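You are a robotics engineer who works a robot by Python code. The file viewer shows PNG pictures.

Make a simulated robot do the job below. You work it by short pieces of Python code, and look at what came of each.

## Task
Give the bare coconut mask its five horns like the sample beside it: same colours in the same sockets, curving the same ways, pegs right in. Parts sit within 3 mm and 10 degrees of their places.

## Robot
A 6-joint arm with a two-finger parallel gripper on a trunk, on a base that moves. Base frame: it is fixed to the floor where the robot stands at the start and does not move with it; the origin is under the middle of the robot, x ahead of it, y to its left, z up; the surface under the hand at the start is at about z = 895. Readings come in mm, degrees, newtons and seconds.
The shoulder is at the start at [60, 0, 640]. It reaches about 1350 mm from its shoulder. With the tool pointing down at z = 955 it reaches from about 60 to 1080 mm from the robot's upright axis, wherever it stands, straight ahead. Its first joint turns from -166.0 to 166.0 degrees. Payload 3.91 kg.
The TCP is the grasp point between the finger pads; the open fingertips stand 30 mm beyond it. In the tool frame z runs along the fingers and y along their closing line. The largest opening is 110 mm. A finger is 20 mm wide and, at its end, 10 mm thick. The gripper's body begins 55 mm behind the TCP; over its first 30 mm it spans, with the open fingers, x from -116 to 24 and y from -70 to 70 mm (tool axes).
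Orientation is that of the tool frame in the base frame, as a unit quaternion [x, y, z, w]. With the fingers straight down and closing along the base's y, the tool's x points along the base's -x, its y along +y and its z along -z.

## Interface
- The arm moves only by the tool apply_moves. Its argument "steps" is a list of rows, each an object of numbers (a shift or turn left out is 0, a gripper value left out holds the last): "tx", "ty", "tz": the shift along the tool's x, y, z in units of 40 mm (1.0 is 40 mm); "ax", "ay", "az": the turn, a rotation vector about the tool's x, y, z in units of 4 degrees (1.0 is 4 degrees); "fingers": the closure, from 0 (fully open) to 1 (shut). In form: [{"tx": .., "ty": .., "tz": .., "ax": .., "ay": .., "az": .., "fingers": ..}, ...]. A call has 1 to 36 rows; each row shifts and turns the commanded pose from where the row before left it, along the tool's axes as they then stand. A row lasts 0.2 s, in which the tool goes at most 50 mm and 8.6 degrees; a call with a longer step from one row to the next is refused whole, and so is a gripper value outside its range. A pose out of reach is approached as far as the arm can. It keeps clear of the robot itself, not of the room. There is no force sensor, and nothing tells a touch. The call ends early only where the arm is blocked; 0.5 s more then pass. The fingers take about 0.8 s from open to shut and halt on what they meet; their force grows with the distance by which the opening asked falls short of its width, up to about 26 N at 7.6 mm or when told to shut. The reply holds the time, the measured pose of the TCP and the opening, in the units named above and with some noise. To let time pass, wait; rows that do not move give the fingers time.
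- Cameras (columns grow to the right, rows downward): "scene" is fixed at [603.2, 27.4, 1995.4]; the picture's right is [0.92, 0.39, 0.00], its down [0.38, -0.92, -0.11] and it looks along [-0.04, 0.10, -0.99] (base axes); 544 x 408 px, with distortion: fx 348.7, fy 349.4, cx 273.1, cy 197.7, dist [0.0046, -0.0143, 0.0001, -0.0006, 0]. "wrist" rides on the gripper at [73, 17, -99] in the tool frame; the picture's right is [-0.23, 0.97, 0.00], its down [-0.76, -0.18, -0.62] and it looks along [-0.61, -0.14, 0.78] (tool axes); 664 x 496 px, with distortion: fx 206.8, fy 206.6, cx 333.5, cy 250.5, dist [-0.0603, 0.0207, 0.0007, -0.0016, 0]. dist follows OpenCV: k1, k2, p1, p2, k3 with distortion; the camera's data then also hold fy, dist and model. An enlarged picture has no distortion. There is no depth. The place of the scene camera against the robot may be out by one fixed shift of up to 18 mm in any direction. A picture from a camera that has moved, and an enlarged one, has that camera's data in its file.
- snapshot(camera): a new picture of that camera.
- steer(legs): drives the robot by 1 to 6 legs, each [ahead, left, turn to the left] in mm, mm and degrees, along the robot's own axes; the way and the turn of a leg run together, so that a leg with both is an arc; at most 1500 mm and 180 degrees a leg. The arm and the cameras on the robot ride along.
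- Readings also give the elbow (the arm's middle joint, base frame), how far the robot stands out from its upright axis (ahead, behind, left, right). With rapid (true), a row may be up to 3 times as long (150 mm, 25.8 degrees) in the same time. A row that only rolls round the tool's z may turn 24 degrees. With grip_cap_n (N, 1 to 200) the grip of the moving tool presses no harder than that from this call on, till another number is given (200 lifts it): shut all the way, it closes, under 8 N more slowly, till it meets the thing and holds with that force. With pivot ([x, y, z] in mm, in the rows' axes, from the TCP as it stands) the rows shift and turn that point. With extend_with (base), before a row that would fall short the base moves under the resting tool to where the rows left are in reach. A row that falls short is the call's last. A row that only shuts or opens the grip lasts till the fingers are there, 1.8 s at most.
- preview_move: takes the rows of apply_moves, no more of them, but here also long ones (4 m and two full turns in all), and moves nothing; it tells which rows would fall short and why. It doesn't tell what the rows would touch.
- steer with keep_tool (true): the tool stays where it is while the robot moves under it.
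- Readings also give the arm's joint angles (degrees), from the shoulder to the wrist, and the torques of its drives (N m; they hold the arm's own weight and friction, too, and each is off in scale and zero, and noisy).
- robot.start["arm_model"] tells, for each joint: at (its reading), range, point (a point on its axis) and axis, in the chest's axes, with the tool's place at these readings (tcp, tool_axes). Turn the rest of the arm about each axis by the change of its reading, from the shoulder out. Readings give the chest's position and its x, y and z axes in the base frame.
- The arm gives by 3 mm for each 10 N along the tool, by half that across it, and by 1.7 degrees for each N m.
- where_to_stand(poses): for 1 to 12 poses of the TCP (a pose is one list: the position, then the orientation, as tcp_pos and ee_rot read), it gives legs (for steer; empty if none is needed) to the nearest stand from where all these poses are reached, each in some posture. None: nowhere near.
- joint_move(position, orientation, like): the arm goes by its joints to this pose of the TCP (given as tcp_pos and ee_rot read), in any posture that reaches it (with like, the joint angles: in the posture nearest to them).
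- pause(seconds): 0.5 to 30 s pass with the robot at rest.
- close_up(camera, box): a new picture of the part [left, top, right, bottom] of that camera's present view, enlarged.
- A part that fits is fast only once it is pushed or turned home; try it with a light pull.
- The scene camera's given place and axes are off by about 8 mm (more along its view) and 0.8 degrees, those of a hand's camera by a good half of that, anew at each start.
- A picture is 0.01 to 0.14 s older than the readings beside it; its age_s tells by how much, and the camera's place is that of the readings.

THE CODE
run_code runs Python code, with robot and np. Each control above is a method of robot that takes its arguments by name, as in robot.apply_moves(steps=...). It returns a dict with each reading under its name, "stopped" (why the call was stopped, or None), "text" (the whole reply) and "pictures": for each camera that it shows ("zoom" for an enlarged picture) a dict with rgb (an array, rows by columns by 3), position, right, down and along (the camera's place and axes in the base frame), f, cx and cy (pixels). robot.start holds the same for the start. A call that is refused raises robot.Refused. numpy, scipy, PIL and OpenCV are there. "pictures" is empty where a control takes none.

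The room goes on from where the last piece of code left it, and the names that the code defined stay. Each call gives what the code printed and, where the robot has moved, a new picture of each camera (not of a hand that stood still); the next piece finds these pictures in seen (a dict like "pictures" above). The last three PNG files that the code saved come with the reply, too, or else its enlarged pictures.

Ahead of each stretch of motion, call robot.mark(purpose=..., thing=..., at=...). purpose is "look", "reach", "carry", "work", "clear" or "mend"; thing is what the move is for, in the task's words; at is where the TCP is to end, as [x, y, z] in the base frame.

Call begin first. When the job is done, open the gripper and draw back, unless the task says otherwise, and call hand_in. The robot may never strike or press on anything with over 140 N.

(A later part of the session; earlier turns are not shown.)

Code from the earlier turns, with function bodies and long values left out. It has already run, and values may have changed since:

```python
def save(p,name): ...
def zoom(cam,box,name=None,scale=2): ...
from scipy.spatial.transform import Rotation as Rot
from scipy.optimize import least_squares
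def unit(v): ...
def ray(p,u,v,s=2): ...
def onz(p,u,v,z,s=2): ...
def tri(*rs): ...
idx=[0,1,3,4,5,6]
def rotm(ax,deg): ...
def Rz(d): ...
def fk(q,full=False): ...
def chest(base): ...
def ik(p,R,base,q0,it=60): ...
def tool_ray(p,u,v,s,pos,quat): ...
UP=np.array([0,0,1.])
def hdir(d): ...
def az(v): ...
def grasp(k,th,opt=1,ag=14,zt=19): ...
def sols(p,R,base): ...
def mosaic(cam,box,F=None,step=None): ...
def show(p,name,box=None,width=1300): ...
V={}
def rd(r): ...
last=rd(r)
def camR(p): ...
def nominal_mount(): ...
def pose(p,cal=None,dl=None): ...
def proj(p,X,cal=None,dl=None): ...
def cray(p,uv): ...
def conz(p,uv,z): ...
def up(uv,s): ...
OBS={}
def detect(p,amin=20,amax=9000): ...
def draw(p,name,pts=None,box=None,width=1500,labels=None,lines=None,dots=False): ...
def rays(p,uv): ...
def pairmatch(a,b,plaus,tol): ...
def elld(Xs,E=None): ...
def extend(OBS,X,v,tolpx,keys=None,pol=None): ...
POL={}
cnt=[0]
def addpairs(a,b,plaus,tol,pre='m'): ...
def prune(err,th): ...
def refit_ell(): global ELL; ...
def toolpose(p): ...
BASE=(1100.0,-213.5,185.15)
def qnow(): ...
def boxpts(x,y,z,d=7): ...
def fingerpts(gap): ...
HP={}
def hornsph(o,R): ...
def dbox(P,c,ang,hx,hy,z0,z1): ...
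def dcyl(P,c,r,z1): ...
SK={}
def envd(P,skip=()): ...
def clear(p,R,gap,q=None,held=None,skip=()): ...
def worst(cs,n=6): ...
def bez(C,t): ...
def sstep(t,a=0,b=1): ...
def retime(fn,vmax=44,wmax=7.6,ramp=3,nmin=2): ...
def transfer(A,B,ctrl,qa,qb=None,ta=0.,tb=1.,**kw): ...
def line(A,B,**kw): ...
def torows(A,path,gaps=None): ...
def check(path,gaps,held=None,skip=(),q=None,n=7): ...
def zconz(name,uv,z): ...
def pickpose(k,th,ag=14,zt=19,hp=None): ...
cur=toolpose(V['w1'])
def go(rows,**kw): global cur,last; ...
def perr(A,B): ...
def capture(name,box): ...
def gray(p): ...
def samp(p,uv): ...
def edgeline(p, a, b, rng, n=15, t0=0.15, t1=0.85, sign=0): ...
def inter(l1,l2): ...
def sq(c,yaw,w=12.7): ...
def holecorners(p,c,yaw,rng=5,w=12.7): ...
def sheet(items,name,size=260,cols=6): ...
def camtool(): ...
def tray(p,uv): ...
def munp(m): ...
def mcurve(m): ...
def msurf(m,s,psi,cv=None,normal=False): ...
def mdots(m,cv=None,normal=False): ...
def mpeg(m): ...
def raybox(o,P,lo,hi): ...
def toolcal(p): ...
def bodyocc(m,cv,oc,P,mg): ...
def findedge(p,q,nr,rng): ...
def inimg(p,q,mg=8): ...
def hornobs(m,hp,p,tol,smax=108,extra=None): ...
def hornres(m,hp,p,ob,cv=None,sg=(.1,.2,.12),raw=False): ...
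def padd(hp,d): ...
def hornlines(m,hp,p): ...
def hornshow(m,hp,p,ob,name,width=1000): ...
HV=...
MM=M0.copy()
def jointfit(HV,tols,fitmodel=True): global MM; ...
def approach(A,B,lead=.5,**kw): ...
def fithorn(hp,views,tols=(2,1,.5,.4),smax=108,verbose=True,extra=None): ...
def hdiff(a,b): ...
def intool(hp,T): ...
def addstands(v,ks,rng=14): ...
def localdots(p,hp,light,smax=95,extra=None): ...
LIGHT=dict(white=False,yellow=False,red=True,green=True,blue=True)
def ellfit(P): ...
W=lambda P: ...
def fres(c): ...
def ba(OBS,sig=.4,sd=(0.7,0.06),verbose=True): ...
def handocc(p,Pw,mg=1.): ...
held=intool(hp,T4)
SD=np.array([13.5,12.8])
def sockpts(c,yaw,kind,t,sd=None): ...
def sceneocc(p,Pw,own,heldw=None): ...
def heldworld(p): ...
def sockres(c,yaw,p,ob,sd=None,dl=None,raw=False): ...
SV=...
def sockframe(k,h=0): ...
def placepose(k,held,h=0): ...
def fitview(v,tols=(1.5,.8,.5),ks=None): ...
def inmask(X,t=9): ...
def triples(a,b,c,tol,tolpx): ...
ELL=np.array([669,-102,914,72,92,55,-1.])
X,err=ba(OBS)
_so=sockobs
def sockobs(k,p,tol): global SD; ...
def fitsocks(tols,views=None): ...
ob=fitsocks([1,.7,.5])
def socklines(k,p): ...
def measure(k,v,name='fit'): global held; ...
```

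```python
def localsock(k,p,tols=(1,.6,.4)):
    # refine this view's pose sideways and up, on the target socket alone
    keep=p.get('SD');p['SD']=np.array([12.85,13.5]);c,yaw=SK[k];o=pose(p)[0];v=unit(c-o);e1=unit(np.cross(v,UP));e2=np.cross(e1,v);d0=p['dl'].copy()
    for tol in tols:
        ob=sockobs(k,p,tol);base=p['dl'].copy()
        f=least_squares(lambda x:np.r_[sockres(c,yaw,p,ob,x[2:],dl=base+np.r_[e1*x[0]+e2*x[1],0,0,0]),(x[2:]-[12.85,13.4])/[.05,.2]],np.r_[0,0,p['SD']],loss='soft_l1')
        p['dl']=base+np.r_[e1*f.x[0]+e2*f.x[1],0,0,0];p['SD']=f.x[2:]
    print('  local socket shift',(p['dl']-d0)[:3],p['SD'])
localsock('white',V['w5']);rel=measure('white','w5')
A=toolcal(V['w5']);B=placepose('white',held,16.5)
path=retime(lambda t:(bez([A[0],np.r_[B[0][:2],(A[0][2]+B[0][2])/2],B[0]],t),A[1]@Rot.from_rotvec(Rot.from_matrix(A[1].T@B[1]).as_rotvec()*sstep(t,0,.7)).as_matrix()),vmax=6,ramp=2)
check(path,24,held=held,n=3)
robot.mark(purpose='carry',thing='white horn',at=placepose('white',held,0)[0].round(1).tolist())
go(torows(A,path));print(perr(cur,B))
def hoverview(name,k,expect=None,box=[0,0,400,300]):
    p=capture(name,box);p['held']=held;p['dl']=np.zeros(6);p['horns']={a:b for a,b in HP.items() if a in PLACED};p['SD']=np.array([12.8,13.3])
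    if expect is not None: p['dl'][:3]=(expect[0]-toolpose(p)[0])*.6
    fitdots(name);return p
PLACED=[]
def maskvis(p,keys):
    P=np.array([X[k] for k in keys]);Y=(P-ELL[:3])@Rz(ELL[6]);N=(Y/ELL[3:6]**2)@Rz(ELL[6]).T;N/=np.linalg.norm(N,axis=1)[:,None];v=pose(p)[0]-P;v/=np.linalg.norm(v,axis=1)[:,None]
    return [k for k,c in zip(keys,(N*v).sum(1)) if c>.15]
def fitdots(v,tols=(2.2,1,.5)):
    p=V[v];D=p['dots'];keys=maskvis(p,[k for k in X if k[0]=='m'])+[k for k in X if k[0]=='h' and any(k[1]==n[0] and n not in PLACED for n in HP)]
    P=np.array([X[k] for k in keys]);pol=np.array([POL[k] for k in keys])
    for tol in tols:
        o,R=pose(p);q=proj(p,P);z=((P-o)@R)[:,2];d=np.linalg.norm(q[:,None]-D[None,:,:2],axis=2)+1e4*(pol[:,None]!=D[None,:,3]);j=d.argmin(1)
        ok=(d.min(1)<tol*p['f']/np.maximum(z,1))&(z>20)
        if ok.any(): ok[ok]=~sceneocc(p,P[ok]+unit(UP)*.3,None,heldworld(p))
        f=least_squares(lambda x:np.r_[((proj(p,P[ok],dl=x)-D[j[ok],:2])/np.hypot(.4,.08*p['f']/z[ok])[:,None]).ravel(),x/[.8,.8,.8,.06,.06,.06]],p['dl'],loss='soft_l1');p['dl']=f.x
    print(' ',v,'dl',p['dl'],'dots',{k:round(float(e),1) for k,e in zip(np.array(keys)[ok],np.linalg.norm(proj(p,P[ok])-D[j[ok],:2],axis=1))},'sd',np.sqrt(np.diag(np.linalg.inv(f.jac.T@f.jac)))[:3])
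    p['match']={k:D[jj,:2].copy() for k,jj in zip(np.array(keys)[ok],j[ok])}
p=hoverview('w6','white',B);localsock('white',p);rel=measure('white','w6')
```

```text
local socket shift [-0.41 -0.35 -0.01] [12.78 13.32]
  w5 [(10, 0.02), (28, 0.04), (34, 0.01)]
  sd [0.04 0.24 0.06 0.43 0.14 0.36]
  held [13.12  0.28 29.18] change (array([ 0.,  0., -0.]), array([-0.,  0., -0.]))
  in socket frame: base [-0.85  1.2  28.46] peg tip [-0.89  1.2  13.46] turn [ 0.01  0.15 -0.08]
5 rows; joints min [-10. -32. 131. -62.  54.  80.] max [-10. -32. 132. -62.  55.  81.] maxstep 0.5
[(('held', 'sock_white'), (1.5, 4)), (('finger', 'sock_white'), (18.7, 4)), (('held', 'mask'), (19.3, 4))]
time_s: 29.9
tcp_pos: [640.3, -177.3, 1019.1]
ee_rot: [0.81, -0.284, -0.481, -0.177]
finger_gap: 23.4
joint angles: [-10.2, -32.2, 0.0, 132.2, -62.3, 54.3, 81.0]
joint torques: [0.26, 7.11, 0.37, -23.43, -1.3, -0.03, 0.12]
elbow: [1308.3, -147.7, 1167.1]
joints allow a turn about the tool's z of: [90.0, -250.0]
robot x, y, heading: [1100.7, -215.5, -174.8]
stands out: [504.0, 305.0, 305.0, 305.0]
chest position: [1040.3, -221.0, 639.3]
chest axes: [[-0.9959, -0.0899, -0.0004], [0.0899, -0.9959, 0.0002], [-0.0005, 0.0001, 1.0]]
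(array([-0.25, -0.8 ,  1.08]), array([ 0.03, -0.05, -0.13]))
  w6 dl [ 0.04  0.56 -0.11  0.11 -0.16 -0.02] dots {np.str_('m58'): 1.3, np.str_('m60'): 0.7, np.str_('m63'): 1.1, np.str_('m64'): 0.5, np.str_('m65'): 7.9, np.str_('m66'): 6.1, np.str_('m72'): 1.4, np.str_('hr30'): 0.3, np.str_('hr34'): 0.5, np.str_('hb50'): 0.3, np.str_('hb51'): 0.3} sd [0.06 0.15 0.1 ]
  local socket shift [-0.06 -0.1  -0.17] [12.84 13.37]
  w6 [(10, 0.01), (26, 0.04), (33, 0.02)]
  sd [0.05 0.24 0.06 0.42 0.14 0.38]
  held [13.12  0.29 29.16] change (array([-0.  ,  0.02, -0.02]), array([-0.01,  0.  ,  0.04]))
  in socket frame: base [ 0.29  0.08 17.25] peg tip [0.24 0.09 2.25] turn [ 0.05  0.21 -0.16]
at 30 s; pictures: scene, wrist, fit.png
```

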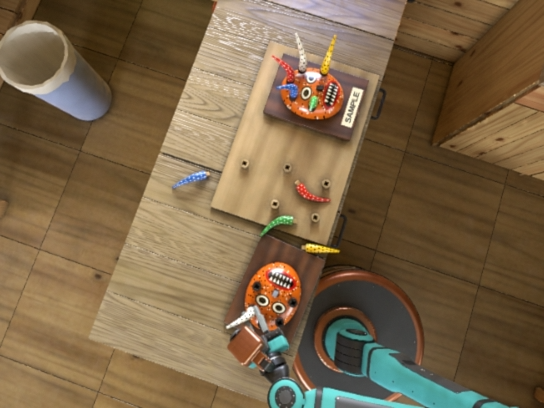

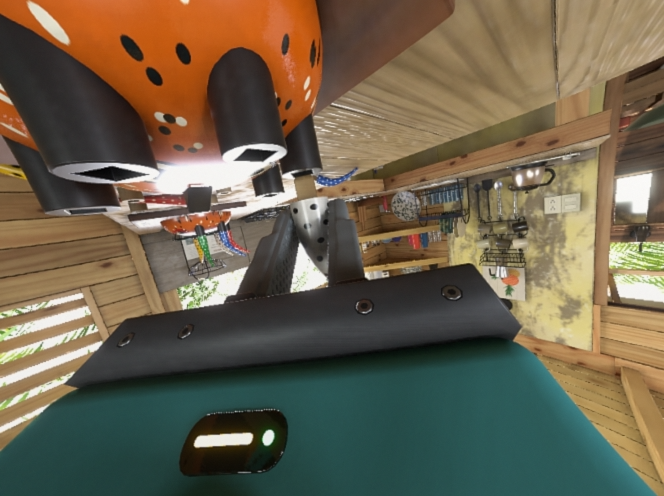

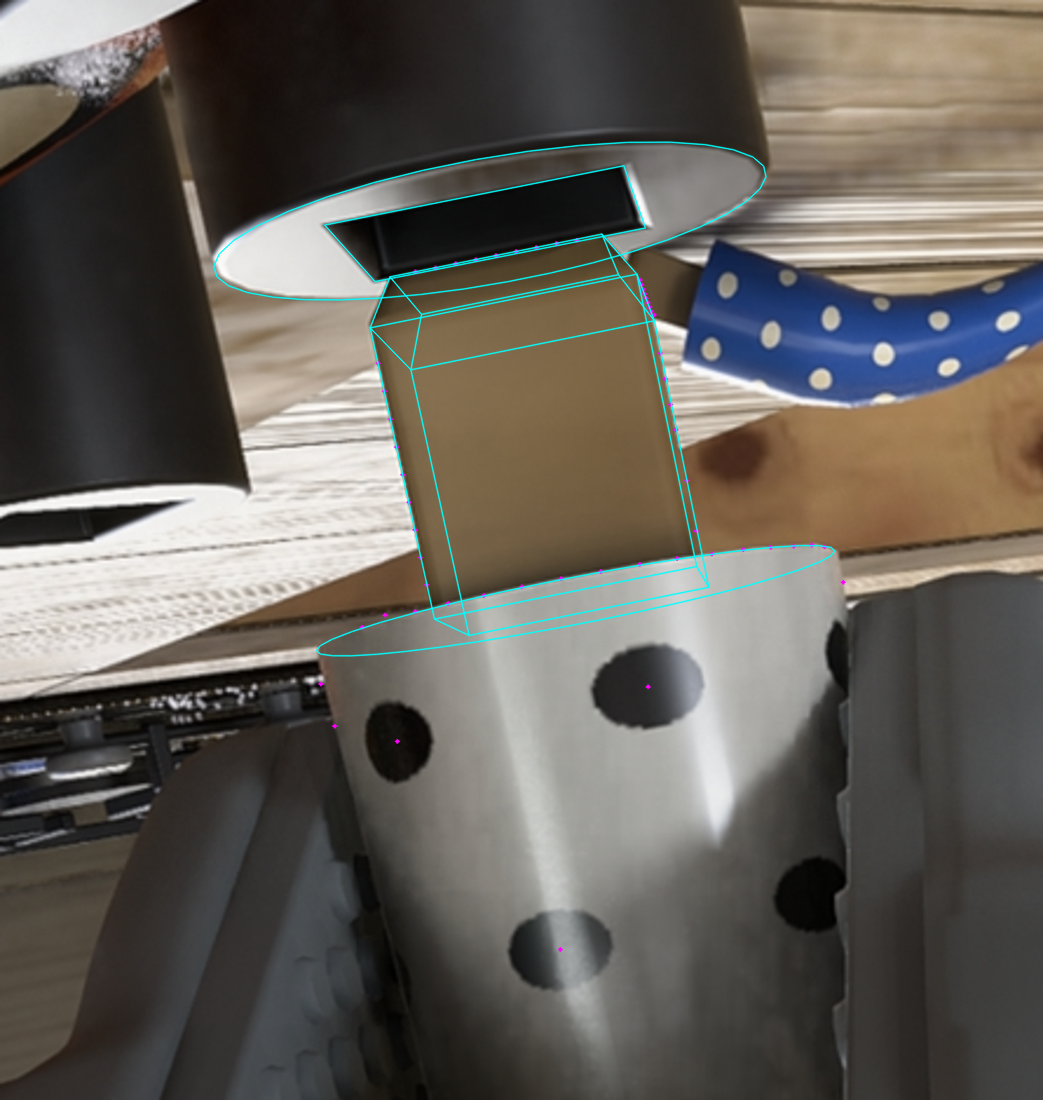

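```python
A=toolcal(V['w6']);B=placepose('white',held,0);B=(B[0],A[1]@np.eye(3));B=(sockframe('white',0)[0]-A[1]@held[0],A[1])
hs=[15.5,12.5,8.5,4.5,1.5,-1,-2.5,-3.5,-3.5]
path=[(B[0]+UP*h,B[1]) for h in hs]
tq0=np.array(last['joint torques'])
robot.mark(purpose='work',thing='white horn, pressed into its socket',at=B[0].round(1).tolist())
go(torows(A,path));print(perr(cur,B),np.array(last['joint torques'])-tq0)
p=hoverview('w7','white',B);rel=measure('white','w7')
```

```text
time_s: 31.8
tcp_pos: [639.2, -177.3, 1001.1]
ee_rot: [0.809, -0.283, -0.484, -0.177]
finger_gap: 23.4
joint angles: [-10.2, -31.9, 0.0, 134.0, -64.1, 53.3, 83.6]
joint torques: [-0.93, 11.01, 0.42, -14.4, 0.82, 0.42, 0.04]
elbow: [1303.0, -146.8, 1170.7]
joints allow a turn about the tool's z of: [90.0, -250.0]
robot x, y, heading: [1100.7, -215.4, -174.8]
stands out: [504.0, 305.0, 305.0, 305.0]
chest position: [1040.5, -221.0, 639.4]
chest axes: [[-0.9959, -0.0899, 0.0], [0.0899, -0.9959, 0.0002], [0.0, 0.0001, 1.0]]
(array([-2.82,  0.56, -0.23]), array([0.07, 0.38, 0.06])) [-1.19  3.9   0.05  9.03  2.12  0.45 -0.08]
  w7 dl [ 2.31 -0.57  0.42  0.   -0.07 -0.05] dots {np.str_('m64'): 0.4, np.str_('m65'): 5.6, np.str_('m66'): 4.5, np.str_('m67'): 1.7, np.str_('m72'): 2.8, np.str_('hb50'): 0.1, np.str_('hb51'): 0.1} sd [0.07 0.18 0.12]
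  w7 [(8, 0.09), (29, 0.11), (5, 0.05)]
  sd [0.23 0.92 0.2  1.15 0.31 1.21]
  held [13.37  0.41 29.23] change (array([0.26, 0.11, 0.07]), array([-1.71,  1.56, -1.31]))
  in socket frame: base [ 0.45 -0.4  -0.04] peg tip [  0.3   -0.06 -15.04] turn [1.3  0.58 1.95]
at 32 s; pictures: scene, wrist, fit.png
```

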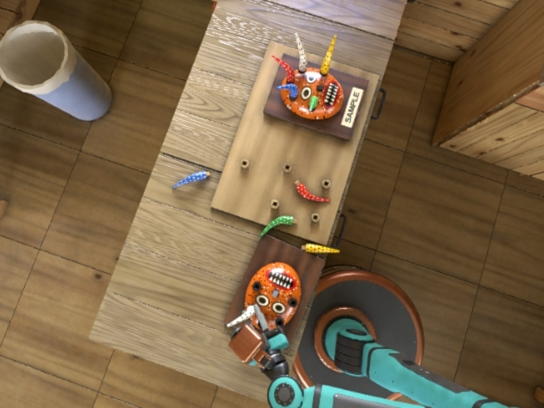

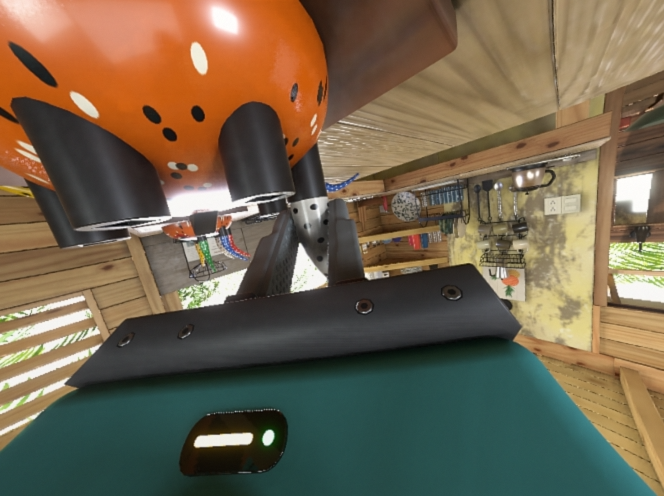

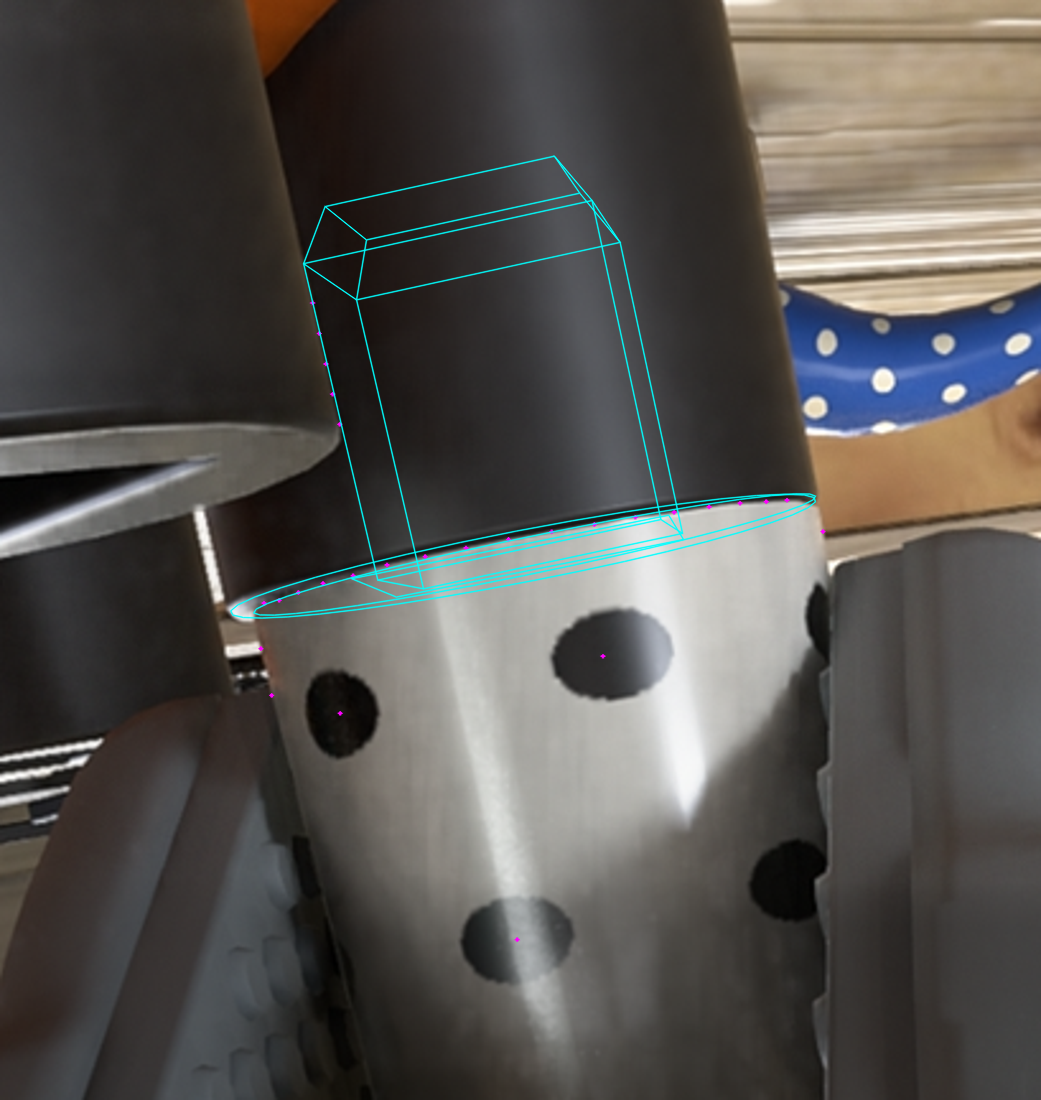

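```python
def maskshift():
    p=robot.close_up(camera='scene',box=[232,258,316,321])['pictures']['zoom'];p['cam']='scene';D=detect(p)
    keys=[k for k in X if k[0]=='m' and 's0' in OBS[k]];d=[]
    for k in keys:
        P=conz(V['s0'],OBS[k]['s0'],X[k][2]);q=proj(p,P)[0];e=np.linalg.norm(D[:,:2]-q,axis=1)+1e3*(D[:,3]!=POL[k]);j=e.argmin()
        if e[j]<7: d.append(conz(p,D[j,:2],X[k][2])-P)
    print('mask shift',len(d),np.median(d,0) if d else None,np.std(d,0) if d else None)
maskshift()
path=[(B[0]+UP*h,B[1]) for h in (-1.5,.5,1.5,1.5)]
robot.mark(purpose='work',thing='white horn, light pull to check the fit',at=(B[0]+UP*1.5).round(1).tolist())
go(torows((B[0]-UP*3.5,B[1]),path));print(perr(cur,B),np.array(last['joint torques'])-tq0)
_hob=hornobs
def hornobs(m,hp,p,tol,smax=108,extra=None):
    ob=_hob(m,hp,p,tol,smax,extra)
    if p.get('nopeg'): ob['p']=tuple(a[:0] for a in ob['p'])
    return ob
p=hoverview('w8','white',B);p['nopeg']=True;p['held']=held=V['w6']['held'];rel=measure('white','w8');maskshift()
```

```text
mask shift 26 [-0.05 -0.14  0.  ] [0.05 0.08 0.  ]
time_s: 32.8
tcp_pos: [641.7, -176.8, 1002.3]
ee_rot: [0.811, -0.284, -0.48, -0.178]
finger_gap: 23.4
joint angles: [-10.1, -31.9, 0.0, 133.7, -63.4, 53.5, 82.8]
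joint torques: [0.17, 6.26, 0.69, -23.62, -1.45, -0.15, 0.09]
elbow: [1304.8, -150.1, 1167.0]
joints allow a turn about the tool's z of: [90.0, -250.0]
robot x, y, heading: [1100.8, -215.5, -174.8]
stands out: [505.0, 305.0, 305.0, 305.0]
chest position: [1040.3, -221.0, 639.3]
chest axes: [[-0.9959, -0.0899, -0.0004], [0.0899, -0.9959, 0.0002], [-0.0004, 0.0002, 1.0]]
(array([-1.2 ,  0.26,  2.01]), array([-0.06, -0.07,  0.09])) [-0.09 -0.85  0.32 -0.19 -0.15 -0.12 -0.03]
  w8 dl [ 0.38 -0.13 -0.88  0.02 -0.03 -0.07] dots {np.str_('m64'): 0.8, np.str_('m65'): 5.5, np.str_('m66'): 4.2, np.str_('m67'): 1.5, np.str_('m72'): 3.2, np.str_('hb50'): 0.1, np.str_('hb51'): 0.1} sd [0.07 0.17 0.13]
  w8 [(10, 0.02), (24, 0.05), (0, None)]
  sd [0.18 0.48 0.15 0.91 0.21 0.94]
  held [13.21  0.48 29.11] change (array([ 0.1 ,  0.19, -0.05]), array([-0.88,  0.63, -0.3 ]))
  in socket frame: base [ 0.53 -0.5   1.02] peg tip [  0.48  -0.29 -13.98] turn [0.8  0.18 0.77]
mask shift 26 [-0.05 -0.15  0.  ] [0.05 0.08 0.  ]
at 33 s; pictures: scene, wrist, fit.png
```

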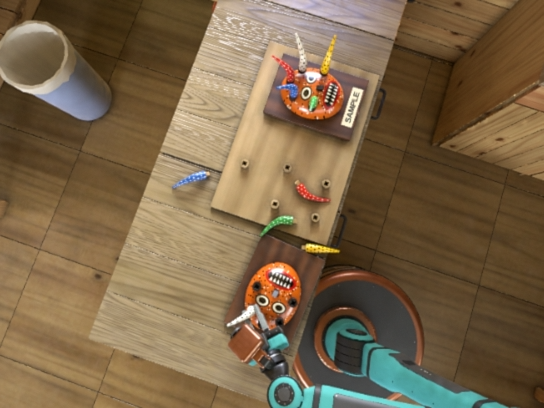

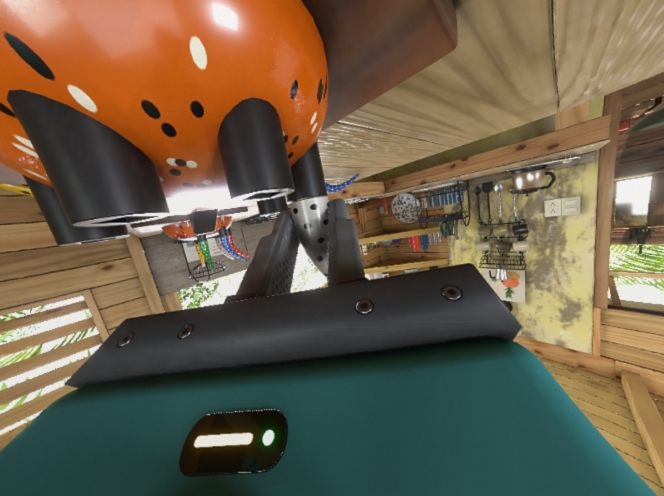

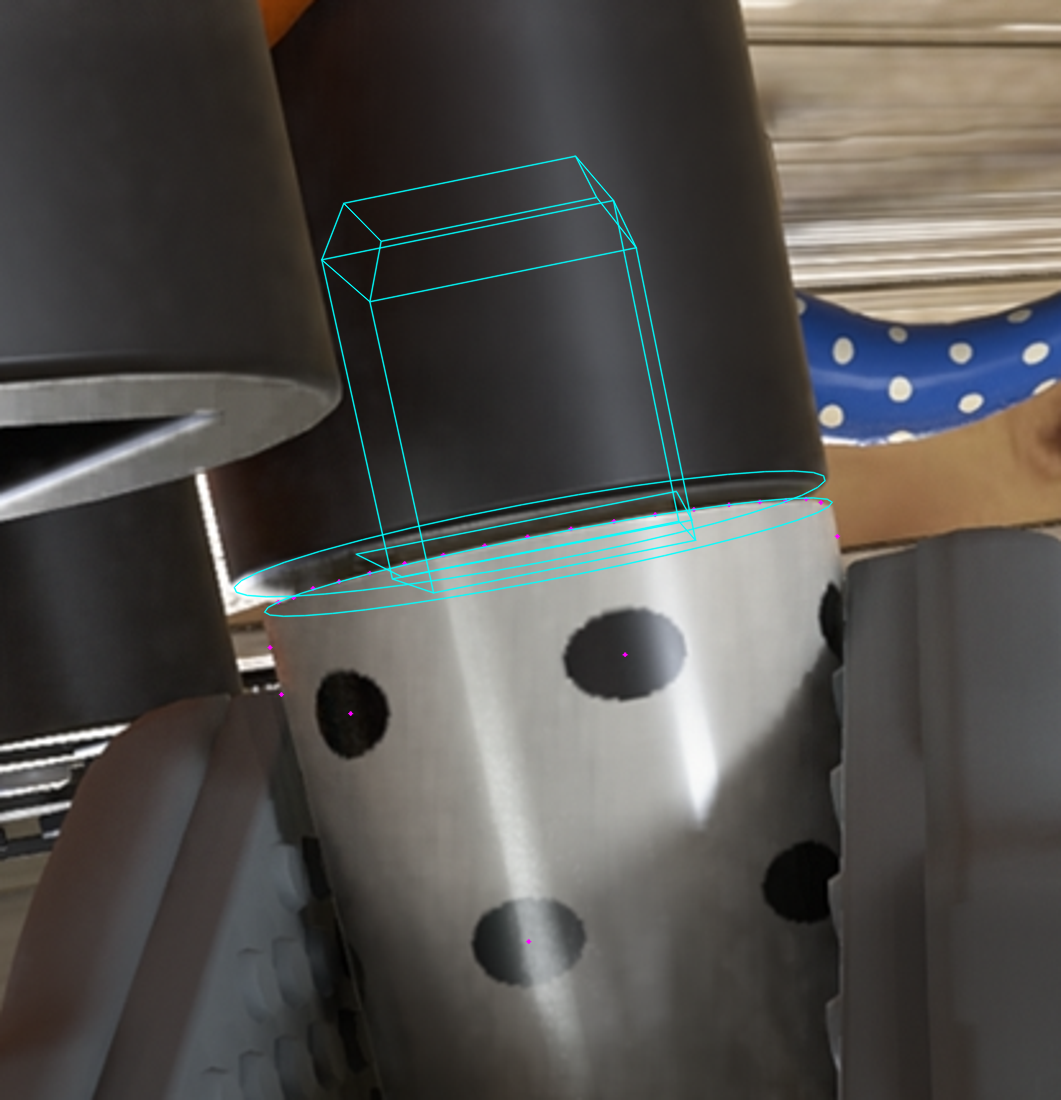

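```python
def force(read,tq0,pt):
    q=np.array(read['joint angles'])[idx];c,Rb=chest(BASE);pp,RR,pts,axs,_=fk(q,True);pts=pts@Rb.T+c;axs=axs@Rb.T
    J=np.cross(axs,(pt-pts)/1000);w=1/np.array([.6,.6,.4,.12,.12,.08]);d=(np.array(read['joint torques'])-tq0)[idx]
    F=np.linalg.lstsq(J*w[:,None],-d*w,rcond=None)[0];return F,(J@F+d)
for v in('w7','w8'): print(v,force(V[v]['read'],tq0,SK['white'][0]))
print('w5',force(V['w5']['read'],tq0,SK['white'][0]))
# add the close views to the calibration
for v in('w6','w7','w8'):
    for k,uv in V[v]['match'].items(): OBS[str(k)][v]=uv
X,err=ba(OBS)
for k in X:
    if 'w6' in OBS[k] or 'w7' in OBS[k]: print(k,X[k],{v:round(err[k,v],1) for v in OBS[k]})
```

```text
w7 (array([-2.63,  1.24, 12.42]), array([-0.82, -0.17,  0.38, -0.13, -0.  , -0.06]))
w8 (array([-0.13,  0.35, -0.79]), array([ 0.05, -0.53,  0.33, -0.06, -0.06, -0.03]))
w5 (array([-0.12,  0.43, -0.09]), array([ 0.08,  0.6 , -0.35,  0.06,  0.03, -0.08]))
wrist [11.58  1.01  5.99  0.    0.66  0.34] +- [0.23 0.23 0.38 0.04 0.05 0.04]  in tool [ 65.96  27.25 -94.95] fres 0.9
scene [ 8.87 -7.66  8.31  0.45 -0.17 -0.17] +- [2.16 1.99 1.25 0.1  0.12 0.06]
  s0 85 med 0.14 max 0.93 None
  w0 43 med 0.07 max 0.57 [-0.23  0.8  -0.23  0.03  0.02  0.02]
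  w1 74 med 0.07 max 3.18 [-0.93 -0.58  0.22 -0.01  0.1   0.06]
  w2 26 med 0.16 max 0.66 [-0.72 -0.78  0.37  0.02  0.04 -0.05]
  w3 13 med 0.12 max 0.19 [-0.19  0.21 -0.83 -0.03 -0.   -0.06]
  w5 8 med 0.11 max 0.25 [ 0.5  -0.54  0.77 -0.04 -0.06 -0.04]
  w6 11 med 0.15 max 0.22 [-0.33  0.96  0.06  0.05 -0.06  0.03]
  w7 7 med 0.06 max 0.11 [ 1.91 -0.28  0.5  -0.01 -0.   -0.02]
  w8 7 med 0.07 max 0.08 [-0.04  0.19 -0.85  0.01  0.03 -0.03]
hr30 [631.66 204.87 927.84] {'s0': 0.3, 'w1': 0.2, 'w0': 0.2, 'w2': 0.1, 'w6': 0.1}
hr34 [655.61 199.96 924.12] {'s0': 0.1, 'w1': 0.6, 'w2': 0.5, 'w6': 0.2}
hb50 [299.12 107.29 928.16] {'s0': 0.3, 'w1': 0.2, 'w5': 0.1, 'w6': 0.2, 'w7': 0.0, 'w8': 0.1}
hb51 [318.16 122.83 926.07] {'s0': 0.2, 'w1': 0.2, 'w5': 0.1, 'w6': 0.1, 'w7': 0.1, 'w8': 0.1}
m58 [ 680.97 -163.93  963.77] {'s0': 0.0, 'w0': 0.2, 'w5': 0.1, 'w6': 0.2}
m60 [ 687.85 -160.11  963.74] {'s0': 0.1, 'w0': 0.0, 'w5': 0.2, 'w6': 0.2}
m63 [ 682.68 -160.14  964.49] {'s0': 0.1, 'w0': 0.1, 'w5': 0.1, 'w6': 0.1}
m64 [ 692.71 -168.23  960.45] {'s0': 0.2, 'w0': 0.2, 'w5': 0.3, 'w6': 0.2, 'w7': 0.0, 'w8': 0.1}
m65 [ 686.93 -194.42  948.22] {'s0': 0.1, 'w5': 0.1, 'w6': 0.1, 'w7': 0.1, 'w8': 0.0}
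m66 [ 694.42 -185.76  951.89] {'s0': 0.2, 'w5': 0.2, 'w6': 0.2, 'w7': 0.1, 'w8': 0.0}
m67 [ 685.95 -204.43  938.1 ] {'s0': 0.1, 'w0': 0.1, 'w7': 0.1, 'w8': 0.1}
m72 [ 653.73 -204.53  939.26] {'s0': 0.0, 'w0': 0.1, 'w6': 0.1, 'w7': 0.1, 'w8': 0.1}
at 33 s; pictures: none, as the robot has not moved
```

```python
for k in SV: SV[k]+=['w6']
V['w6']['SD']=np.array([12.7,13.3]);V['w5']['SD']=np.array([12.7,13.3])
ob=fitsocks([1,.6,.4])
del HV['white'];OB=jointfit(HV,[1,.5],fitmodel=False)
held=V['w6']['held'];u=hdir(az(-B[1][:,2]))
hs=[4,10,15,16.5,14,9.5,5,1.5,-1.5,-4,-6,-7.5,-8,-8]
path=[(B[0]+UP*h-u*.15*max(0,-h),B[1]) for h in hs]
robot.mark(purpose='work',thing='white horn, lifted clear and pressed home again',at=B[0].round(1).tolist())
go(torows((B[0]+UP*1.5,B[1]),path));CM=path[-1];print(perr(cur,B),force(last,tq0,SK['white'][0]))
p=hoverview('w9','white',B);p['nopeg']=True;rel=measure('white','w9');maskshift()
```

```text
yellow [613.15 -99.09 978.05] 179.01 {'s0': (83, 0.17), 'b3': (82, 0.08), 'w0': (75, 0.2), 'w1': (76, 0.09), 'w5': (96, 0.08), 'w6': (91, 0.1)}
white [ 625.06 -164.13  976.75] 224.0 {'s0': (82, 0.1), 'b2': (82, 0.08), 'w0': (52, 0.1), 'w1': (82, 0.04), 'w5': (97, 0.1), 'w6': (74, 0.11)}
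red [ 667.64 -188.96  976.17] 268.94 {'s0': (83, 0.1), 'b2': (84, 0.09), 'w0': (98, 0.13), 'w5': (93, 0.12), 'w6': (88, 0.12)}
blue [ 711.1  -165.68  976.61] 314.02 {'s0': (83, 0.12), 'b2': (84, 0.07), 'w0': (75, 0.16), 'w5': (91, 0.14), 'w6': (93, 0.15)}
green [ 725.13 -100.9   977.87] -0.7 {'s0': (84, 0.13), 'b2': (83, 0.06), 'b3': (83, 0.08), 'w5': (93, 0.16), 'w6': (96, 0.12)}
{'b2': array([12.77, 12.44]), 'b3': array([12.8 , 12.31]), 's0': array([12.73, 12.25]), 'w0': array([12.69, 12.7 ]), 'w1': array([12.86, 12.83]), 'w5': array([12.81, 13.62]), 'w6': array([12.84, 13.65])}
red s0 [(36, 0.06), (126, 0.06), (36, 0.12)]
red w0 [(24, 0.03), (95, 0.11), (0, None)]
red w1 [(34, 0.05), (121, 0.12), (32, 0.04)]
red w2 [(16, 0.07), (91, 0.1), (36, 0.03)]
green s0 [(26, 0.05), (124, 0.1), (36, 0.2)]
green w0 [(20, 0.13), (126, 0.08), (29, 0.14)]
green w1 [(32, 0.03), (126, 0.09), (33, 0.13)]
green w2 [(26, 0.1), (126, 0.1), (29, 0.09)]
yellow s0 [(32, 0.06), (126, 0.14), (34, 0.08)]
yellow w0 [(12, 0.12), (106, 0.08), (21, 0.06)]
blue s0 [(28, 0.05), (128, 0.1), (31, 0.21)]
blue w1 [(22, 0.05), (62, 0.12), (34, 0.07)]
red [613.19 225.3  919.44] a [ 0.83 -0.56 -0.02] c [ 0.55  0.82 -0.13] az -34.11
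green [637.36 116.49 919.43] a [-0.96 -0.28 -0.02] c [ 0.28 -0.96 -0.01] az -163.99
yellow [708.71  57.39 907.09] a [0.92 0.29 0.27] c [ 0.27  0.06 -0.96] az 17.27
blue [326.77 142.55 906.92] a [-0.64 -0.61  0.47] c [-0.34 -0.32 -0.88] az -136.11
time_s: 35.6
tcp_pos: [641.1, -177.3, 999.8]
ee_rot: [0.806, -0.282, -0.49, -0.175]
finger_gap: 23.5
joint angles: [-10.0, -32.0, 0.0, 134.5, -64.9, 52.7, 84.4]
joint torques: [0.87, 13.62, 0.65, -9.82, 1.63, 0.93, 0.05]
elbow: [1307.8, -147.2, 1166.4]
joints allow a turn about the tool's z of: [80.0, -250.0]
robot x, y, heading: [1100.7, -215.5, -174.8]
stands out: [502.0, 305.0, 305.0, 305.0]
chest position: [1040.7, -221.1, 639.4]
chest axes: [[-0.9959, -0.09, 0.0002], [0.09, -0.9959, -0.0001], [0.0002, -0.0001, 1.0]]
(array([ 0.64,  0.3 , -0.  ]), array([0.21, 1.01, 0.35])) (array([-1.67, -2.03, 19.4 ]), array([-0.33, -0.3 ,  0.32, -0.09, -0.02, -0.  ]))
  w9 dl [-1.44  0.25 -1.38  0.    0.03 -0.06] dots {np.str_('m64'): 0.3, np.str_('m65'): 0.1, np.str_('m66'): 0.2, np.str_('m67'): 0.3, np.str_('m72'): 0.2, np.str_('hb50'): 0.1} sd [0.07 0.15 0.1 ]
  w9 [(0, None), (17, 0.07), (0, None)]
  sd [3.68 4.78 0.39 4.63 3.3  7.82]
  held [10.75 -0.7  31.29] change (array([-2.36, -0.99,  2.13]), array([-29.13,   8.2 , -11.77]))
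  in socket frame: base [-0.24 -3.94 -0.33] peg tip [ -0.18  -1.78 -15.18] turn [ 8.01 -2.47 31.22]
mask shift 27 [-0.09 -0.12  0.  ] [0.04 0.08 0.  ]
at 36 s; pictures: scene, wrist, fit.png
```

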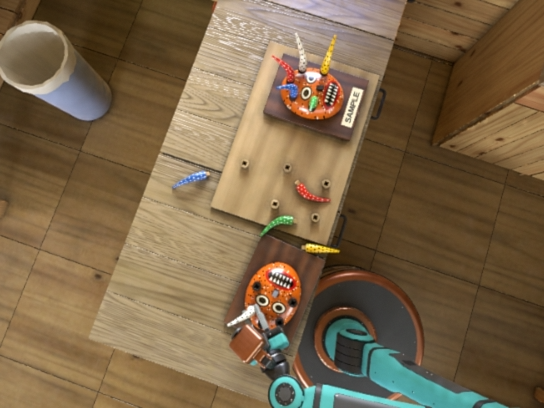

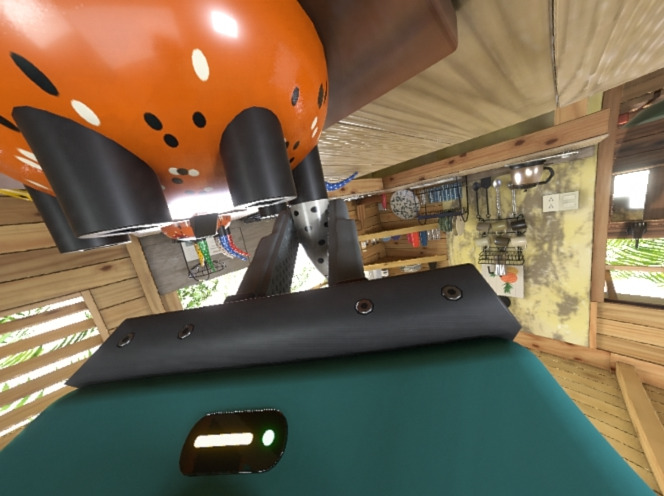

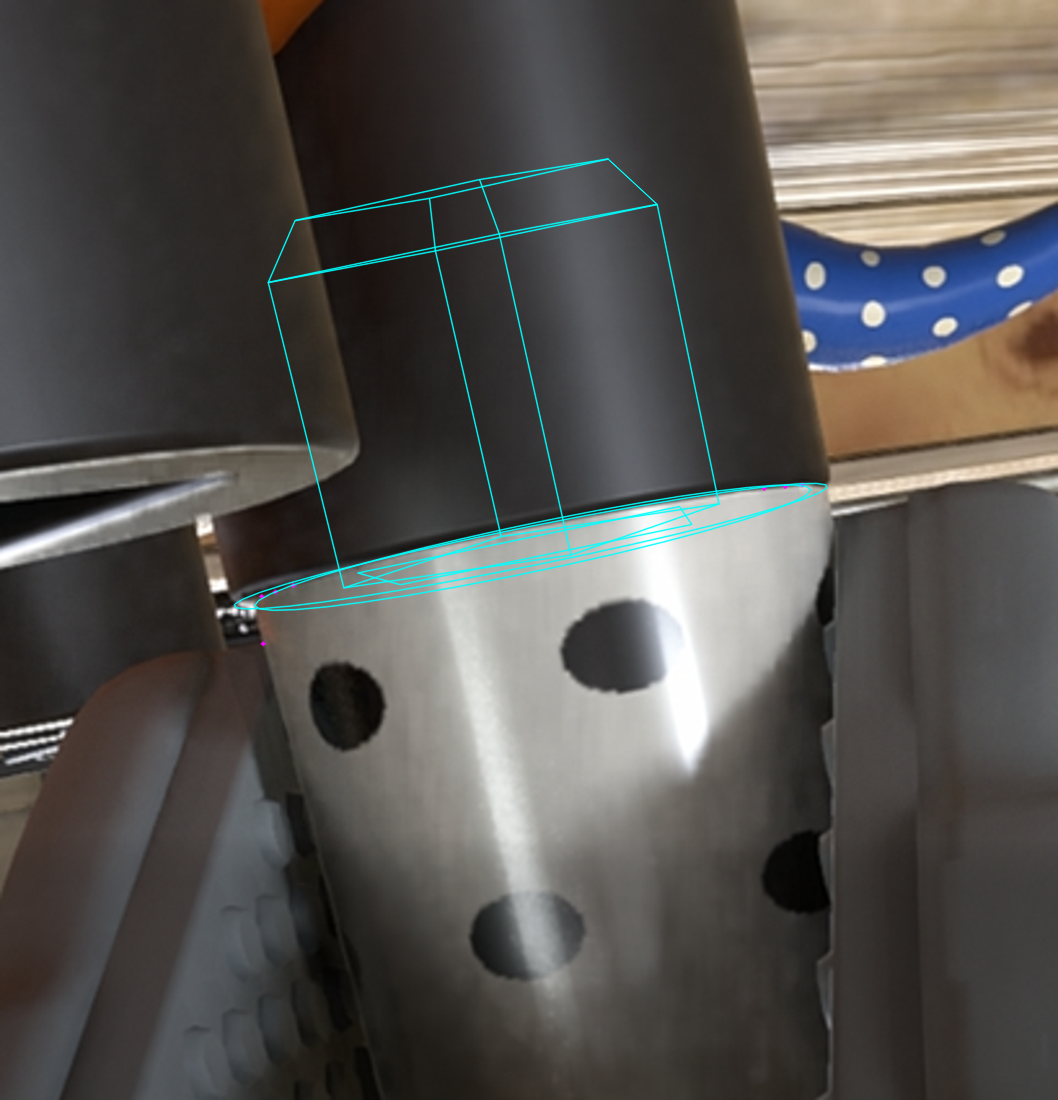

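```python
T=toolcal(p);p['held']=held=intool(sockframe('white',0),T);rel=measure('white','w9')
N0=(sockframe('white',0)[0]-B[1]@held[0],B[1]);print('neutral vs first',N0[0]-B[0])
dz=(N0[0]-B[0])[2]-.3
path=[(B[0]+UP*h-u*.15*max(0,dz-h),B[1]) for h in (-5.5,dz-1,dz+.8,dz+1.3,dz+1.3)]
robot.mark(purpose='work',thing='white horn, light pull to check the fit',at=path[-1][0].round(1).tolist())
go(torows(CM,path));CM=path[-1];print(perr(cur,B),force(last,tq0,SK['white'][0]))
p=hoverview('w10','white',CM);p['nopeg']=True;rel=measure('white','w10')
```

```text
w9 [(10, 0.03), (30, 0.12), (0, None)]
  sd [0.2  0.55 0.15 0.94 0.32 1.21]
  held [11.96  0.9  28.26] change (array([-0.28,  0.87,  0.58]), array([-4.15,  0.11, -2.4 ]))
  in socket frame: base [ 0.95 -0.53 -0.03] peg tip [  0.89  -0.5  -15.03] turn [0.11 0.24 4.79]
neutral vs first [-0.13  0.91 -0.98]
time_s: 36.9
tcp_pos: [639.9, -176.9, 1002.8]
ee_rot: [0.809, -0.285, -0.482, -0.175]
finger_gap: 23.4
joint angles: [-9.9, -32.0, 0.0, 133.9, -63.5, 53.0, 83.1]
joint torques: [0.61, 6.67, 0.72, -23.27, -1.33, 0.04, 0.06]
elbow: [1307.2, -149.7, 1166.7]
joints allow a turn about the tool's z of: [90.0, -250.0]
robot x, y, heading: [1100.8, -215.4, -174.8]
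stands out: [504.0, 305.0, 305.0, 305.0]
chest position: [1040.3, -220.9, 639.3]
chest axes: [[-0.9959, -0.0899, -0.0004], [0.0899, -0.9959, 0.0002], [-0.0004, 0.0001, 1.0]]
(array([-1.27,  0.71,  0.59]), array([-0.24,  0.39,  0.09])) (array([-0.35, -0.33, -0.06]), array([ 0.19, -0.28,  0.12, -0.01, -0.04, -0.05]))
  w10 dl [ 0.5   0.31  0.18 -0.04 -0.07 -0.01] dots {np.str_('m64'): 0.2, np.str_('m65'): 0.0, np.str_('m66'): 0.2, np.str_('m67'): 0.0, np.str_('m72'): 0.1, np.str_('hb50'): 0.2} sd [0.07 0.15 0.11]
  w10 [(10, 0.04), (27, 0.11), (0, None)]
  sd [0.21 0.59 0.16 0.99 0.32 1.25]
  held [11.68  0.92 28.11] change (array([-0.29,  0.02, -0.15]), array([-0.18,  0.12, -0.13]))
  in socket frame: base [ 0.6  -0.54  1.94] peg tip [  0.49  -0.26 -13.05] turn [1.09 0.41 4.81]
at 37 s; pictures: scene, wrist, fit.png
```

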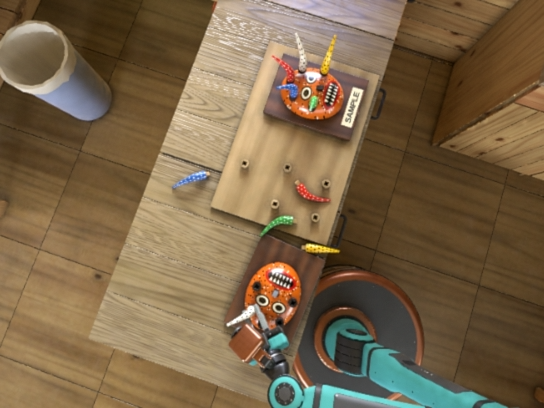

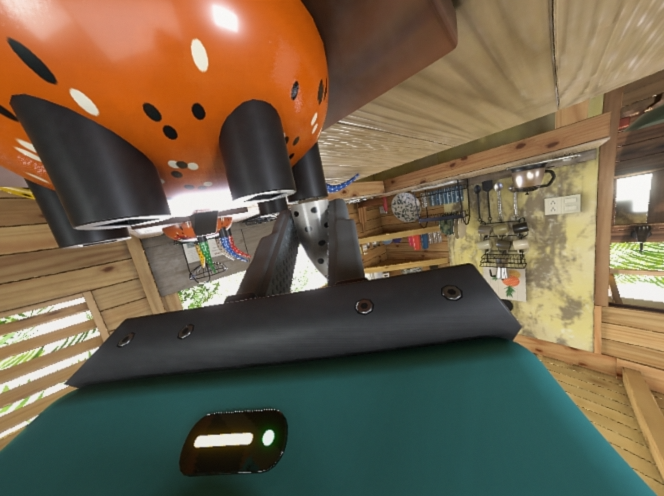

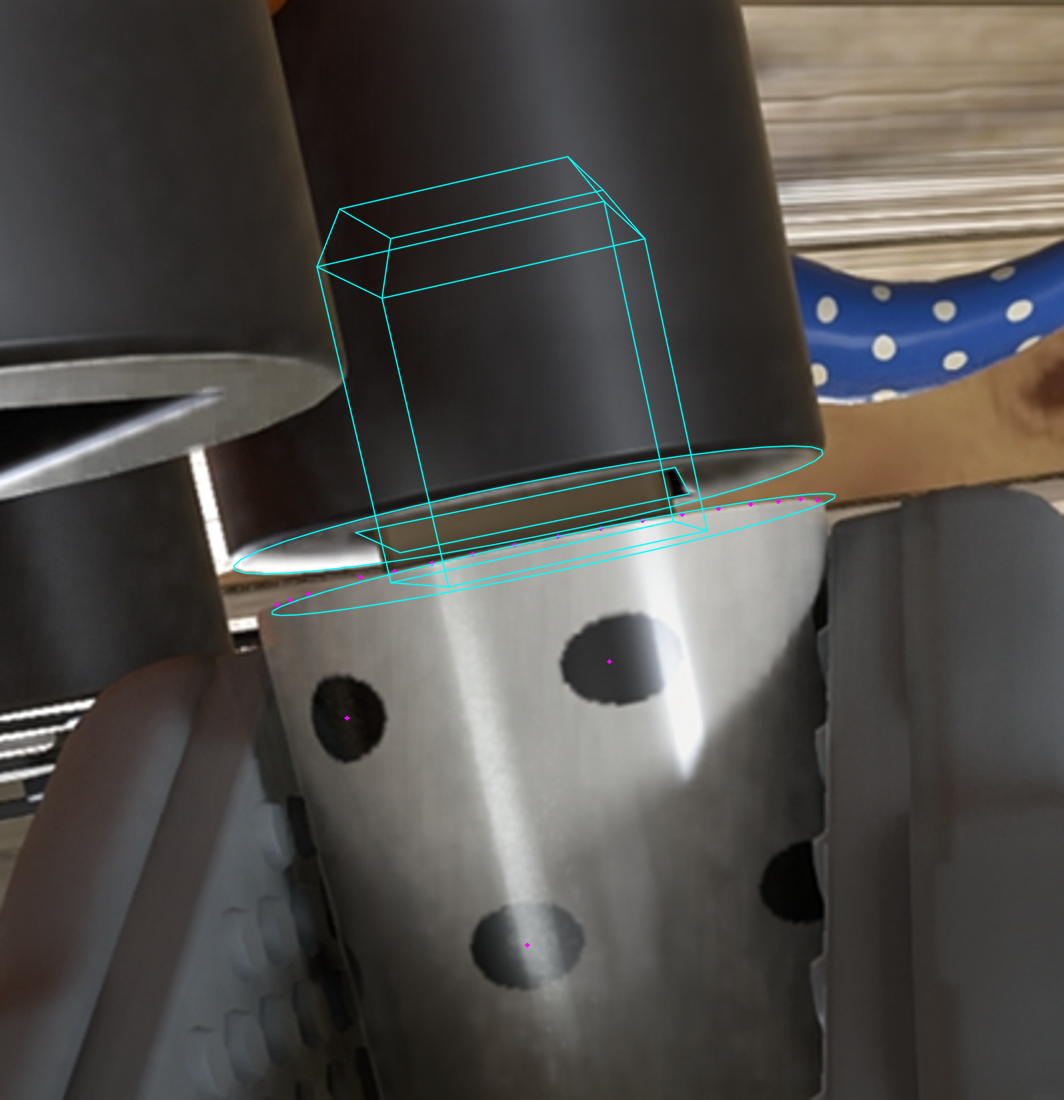

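```python
ZT,ZTRAY,ZB=895.5,907,911
HP['white']=sockframe('white',0);PLACED.append('white')
A=toolcal(V['w10']);seat=(A[0]-UP*2.9,A[1])
def leave(seat,k2,Hv,gap0,gap1,back=38,c1=70,c2=90,lift=60,ta=.1,tb=.9,qb=None,bdir=None):
    z=seat[1][:,2] if bdir is None else -bdir;P1=(seat[0]-z*back,seat[1])
    q1,_=ik(*seat,BASE,qnow());qb=sols(*Hv,BASE)[0] if qb is None else qb;qb,_=ik(*Hv,BASE,qb);q1,_=ik(*P1,BASE,q1);Rb=Rz(BASE[2])
    def fn(t):
        if t<.1: return seat[0]-z*back*t/.1,seat[1]
        s=(t-.1)/.9;return bez([P1[0],P1[0]-z*c1+UP*lift*.3,(P1[0]+Hv[0])/2*[1,1,0]+UP*(max(P1[0][2],Hv[0][2])+lift*2.5),Hv[0]-Hv[1][:,2]*c2,Hv[0]],s),Rb@fk(q1+(qb-q1)*sstep(s,ta,tb))[1]
    path=retime(fn);gaps=np.interp(np.linspace(0,1,len(path)),[0,.3,.7],[gap0,gap0,gap1]);return path,gaps
G=pickpose('red',30,ag=15,zt=23.6);print(G[0],sols(*G,BASE)[0],worst([clear(*G,44)]))
Hv=(G[0]-G[1][:,2]*22,G[1])
path,gaps=leave(seat,'red',Hv,38,44,c2=130)
check(path,gaps,n=10);print(np.array([p for p,R in path]).round(0))
pre=[(A[0]-UP*2,A[1]),seat,seat]
rows=torows(A,pre+path,[None,None,38]+list(gaps));rows[2]={'fingers':rows[2]['fingers']};print(len(rows),robot.preview_move(steps=rows)['text'])
```

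```text
[635.38 210.28 939.51] [ 54.22  -8.67 115.88  10.56  44.26 159.31] [(('finger', 'tray'), (1.5, 0)), (('finger', 'red'), (9.7, 0)), (('finger', 'table'), (13.0, 0)), (('copper', 'S5'), (17.6, 0)), (('copper', 'tray'), (22.1, 0)), (('finger', 'S3'), (23.6, 0))]
30 rows; joints min [-17. -36. 111. -63.  46.  79.] max [ 55. -10. 134.  10.  65. 161.] maxstep 5.2
[(('finger', 'white'), (6.5, 0)), (('finger', 'sock_white'), (6.7, 0)), (('finger', 'red'), (11.7, 29)), (('finger', 'mask'), (13.7, 0)), (('finger', 'sock_red'), (19.0, 0)), (('finger', 'tray'), (20.6, 29)), (('finger', 'S3'), (28.7, 29)), (('finger', 'sock_blue'), (29.5, 0)), (('rail', 'sock_blue'), (31.8, 0)), (('finger', 'table'), (32.1, 29))]
[[ 646. -181. 1004.]
 [ 661. -193. 1014.]
 [ 680. -195. 1043.]
 [ 684. -171. 1063.]
 [ 685. -153. 1072.]
 [ 685. -137. 1079.]
 [ 685. -121. 1084.]
 [ 684. -106. 1088.]
 [ 684.  -91. 1091.]
 [ 683.  -77. 1093.]
 [ 682.  -63. 1095.]
 [ 682.  -49. 1096.]
 [ 681.  -35. 1096.]
 [ 681.  -22. 1096.]
 [ 680.   -9. 1096.]
 [ 680.    5. 1095.]
 [ 679.   18. 1093.]
 [ 678.   31. 1091.]
 [ 678.   45. 1088.]
 [ 677.   58. 1084.]
 [ 677.   72. 1080.]
 [ 676.   86. 1075.]
 [ 675.  100. 1069.]
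 [ 674.  115. 1061.]
 [ 672.  132. 1051.]
 [ 669.  150. 1036.]
 [ 663.  177. 1009.]
 [ 654.  195.  981.]
 [ 647.  202.  964.]
 [ 644.  204.  959.]]
33 every row is in reach
at 37 s; pictures: scene, wrist
```

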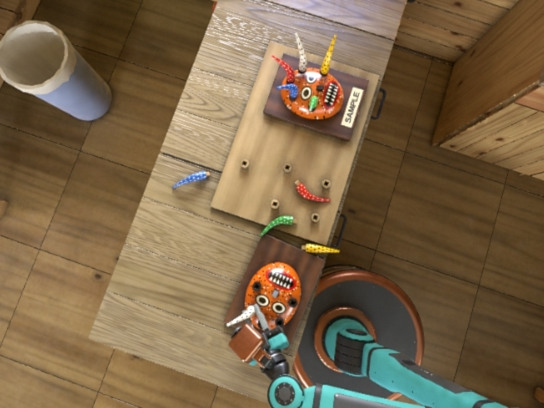

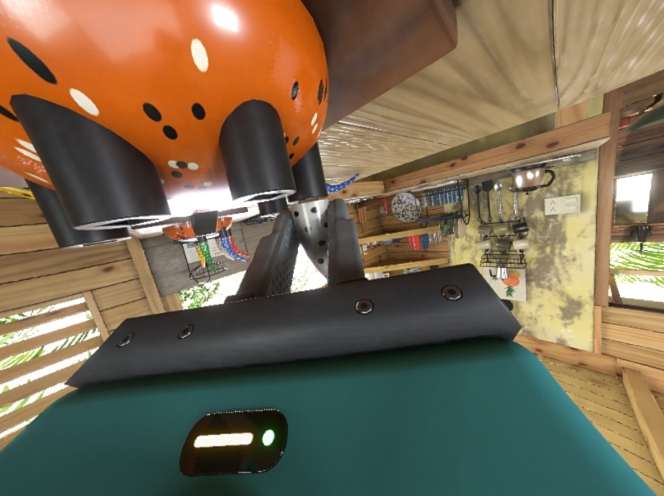

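```python
robot.mark(purpose='work',thing='white horn, seated in its socket',at=seat[0].round(1).tolist())
go(torows(A,[(A[0]-UP*2,A[1]),seat]));print(force(last,tq0,SK['white'][0]))
def release(seat,k,gap=38,back=40,bdir=None):
    d=-seat[1][:,2] if bdir is None else bdir
    path=[(seat[0]+d*back*s,seat[1]) for s in(.15,.5,.85,1)];check(path,gap,n=3)
    robot.mark(purpose='clear',thing=k+' horn',at=path[-1][0].round(1).tolist())
    go([{'fingers':round(1-gap/110,4)}]+torows(seat,path));return path[-1]
CM=release(seat,'white')
def checkseat(name,k,expect):
    p=capture(name,[0,0,400,300]);p['dl']=np.zeros(6);p['dl'][:3]=(expect[0]-toolpose(p)[0])*.5;p['horns']={a:b for a,b in HP.items() if a in PLACED};p['nopeg']=True;p['SD']=np.array([12.8,13.5]);fitdots(name)
    hp,ob=fithorn(HP[k],[name],tols=(2,1),verbose=False);localdots(p,hp,LIGHT[k]);hp,ob=fithorn(hp,[name],tols=(.8,.5))
    rel=intool(hp,sockframe(k));print('  seated',k,rel[0],np.degrees(Rot.from_matrix(rel[1]).as_rotvec()))
    pts=np.vstack([ob[name]['d'][1],ob[name]['s'][2]]);draw(p,'fit',pts=pts,box=[*(pts.min(0)-[120,150]),*(pts.max(0)+[120,60])],width=1000);return hp
hp=checkseat('w11','white',CM)
```

```text
time_s: 37.4
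tcp_pos: [639.0, -176.1, 1000.4]
ee_rot: [0.809, -0.285, -0.483, -0.175]
finger_gap: 23.4
joint angles: [-10.1, -32.0, 0.0, 134.1, -63.8, 53.1, 83.6]
joint torques: [-0.24, 7.11, 0.25, -20.94, -0.36, 0.1, -0.13]
elbow: [1306.8, -146.8, 1167.4]
joints allow a turn about the tool's z of: [90.0, -250.0]
robot x, y, heading: [1100.7, -215.5, -174.8]
stands out: [503.0, 305.0, 305.0, 305.0]
chest position: [1040.3, -221.0, 639.4]
chest axes: [[-0.9959, -0.0899, -0.0004], [0.0899, -0.9959, 0.0002], [-0.0004, 0.0001, 1.0]]
(array([-3.76,  2.67,  2.96]), array([ 0.41, -0.16, -0.03,  0.03, -0.06, -0.24]))
4 rows; joints min [-16. -34. 133. -64.  54.  84.] max [-11. -32. 134. -63.  60.  84.] maxstep 2.5
[(('finger', 'sock_white'), (5.8, 0)), (('finger', 'white'), (6.5, 0)), (('finger', 'mask'), (12.5, 0))]
time_s: 39.0
tcp_pos: [667.4, -199.2, 1017.7]
ee_rot: [0.809, -0.284, -0.485, -0.175]
finger_gap: 38.1
joint angles: [-16.6, -34.4, 0.0, 133.4, -62.8, 60.2, 83.8]
joint torques: [0.32, 9.47, 0.1, -23.41, -1.27, 0.1, -0.03]
elbow: [1318.5, -110.3, 1156.1]
joints allow a turn about the tool's z of: [90.0, -250.0]
robot x, y, heading: [1100.7, -215.5, -174.8]
stands out: [478.0, 315.0, 305.0, 305.0]
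chest position: [1040.4, -220.8, 639.4]
chest axes: [[-0.996, -0.0899, -0.0002], [0.0899, -0.996, 0.0004], [-0.0003, 0.0003, 1.0]]
  w11 dl [ 0.22  0.49 -0.29  0.11  0.05  0.04] dots {np.str_('m60'): 0.1, np.str_('m63'): 0.0, np.str_('m64'): 0.3, np.str_('m65'): 0.5, np.str_('m66'): 0.2, np.str_('m67'): 0.4, np.str_('m72'): 0.5, np.str_('hr34'): 0.0, np.str_('hb50'): 0.2} sd [0.09 0.14 0.1 ]
  w11 [(18, 0.05), (66, 0.05), (0, None)]
  sd [0.08 0.44 0.09 0.68 0.14 0.47]
  seated white [ 0.26  0.04 -0.  ] [ 0.09 -0.04 -0.66]
at 39 s; pictures: scene, wrist, fit.png
```

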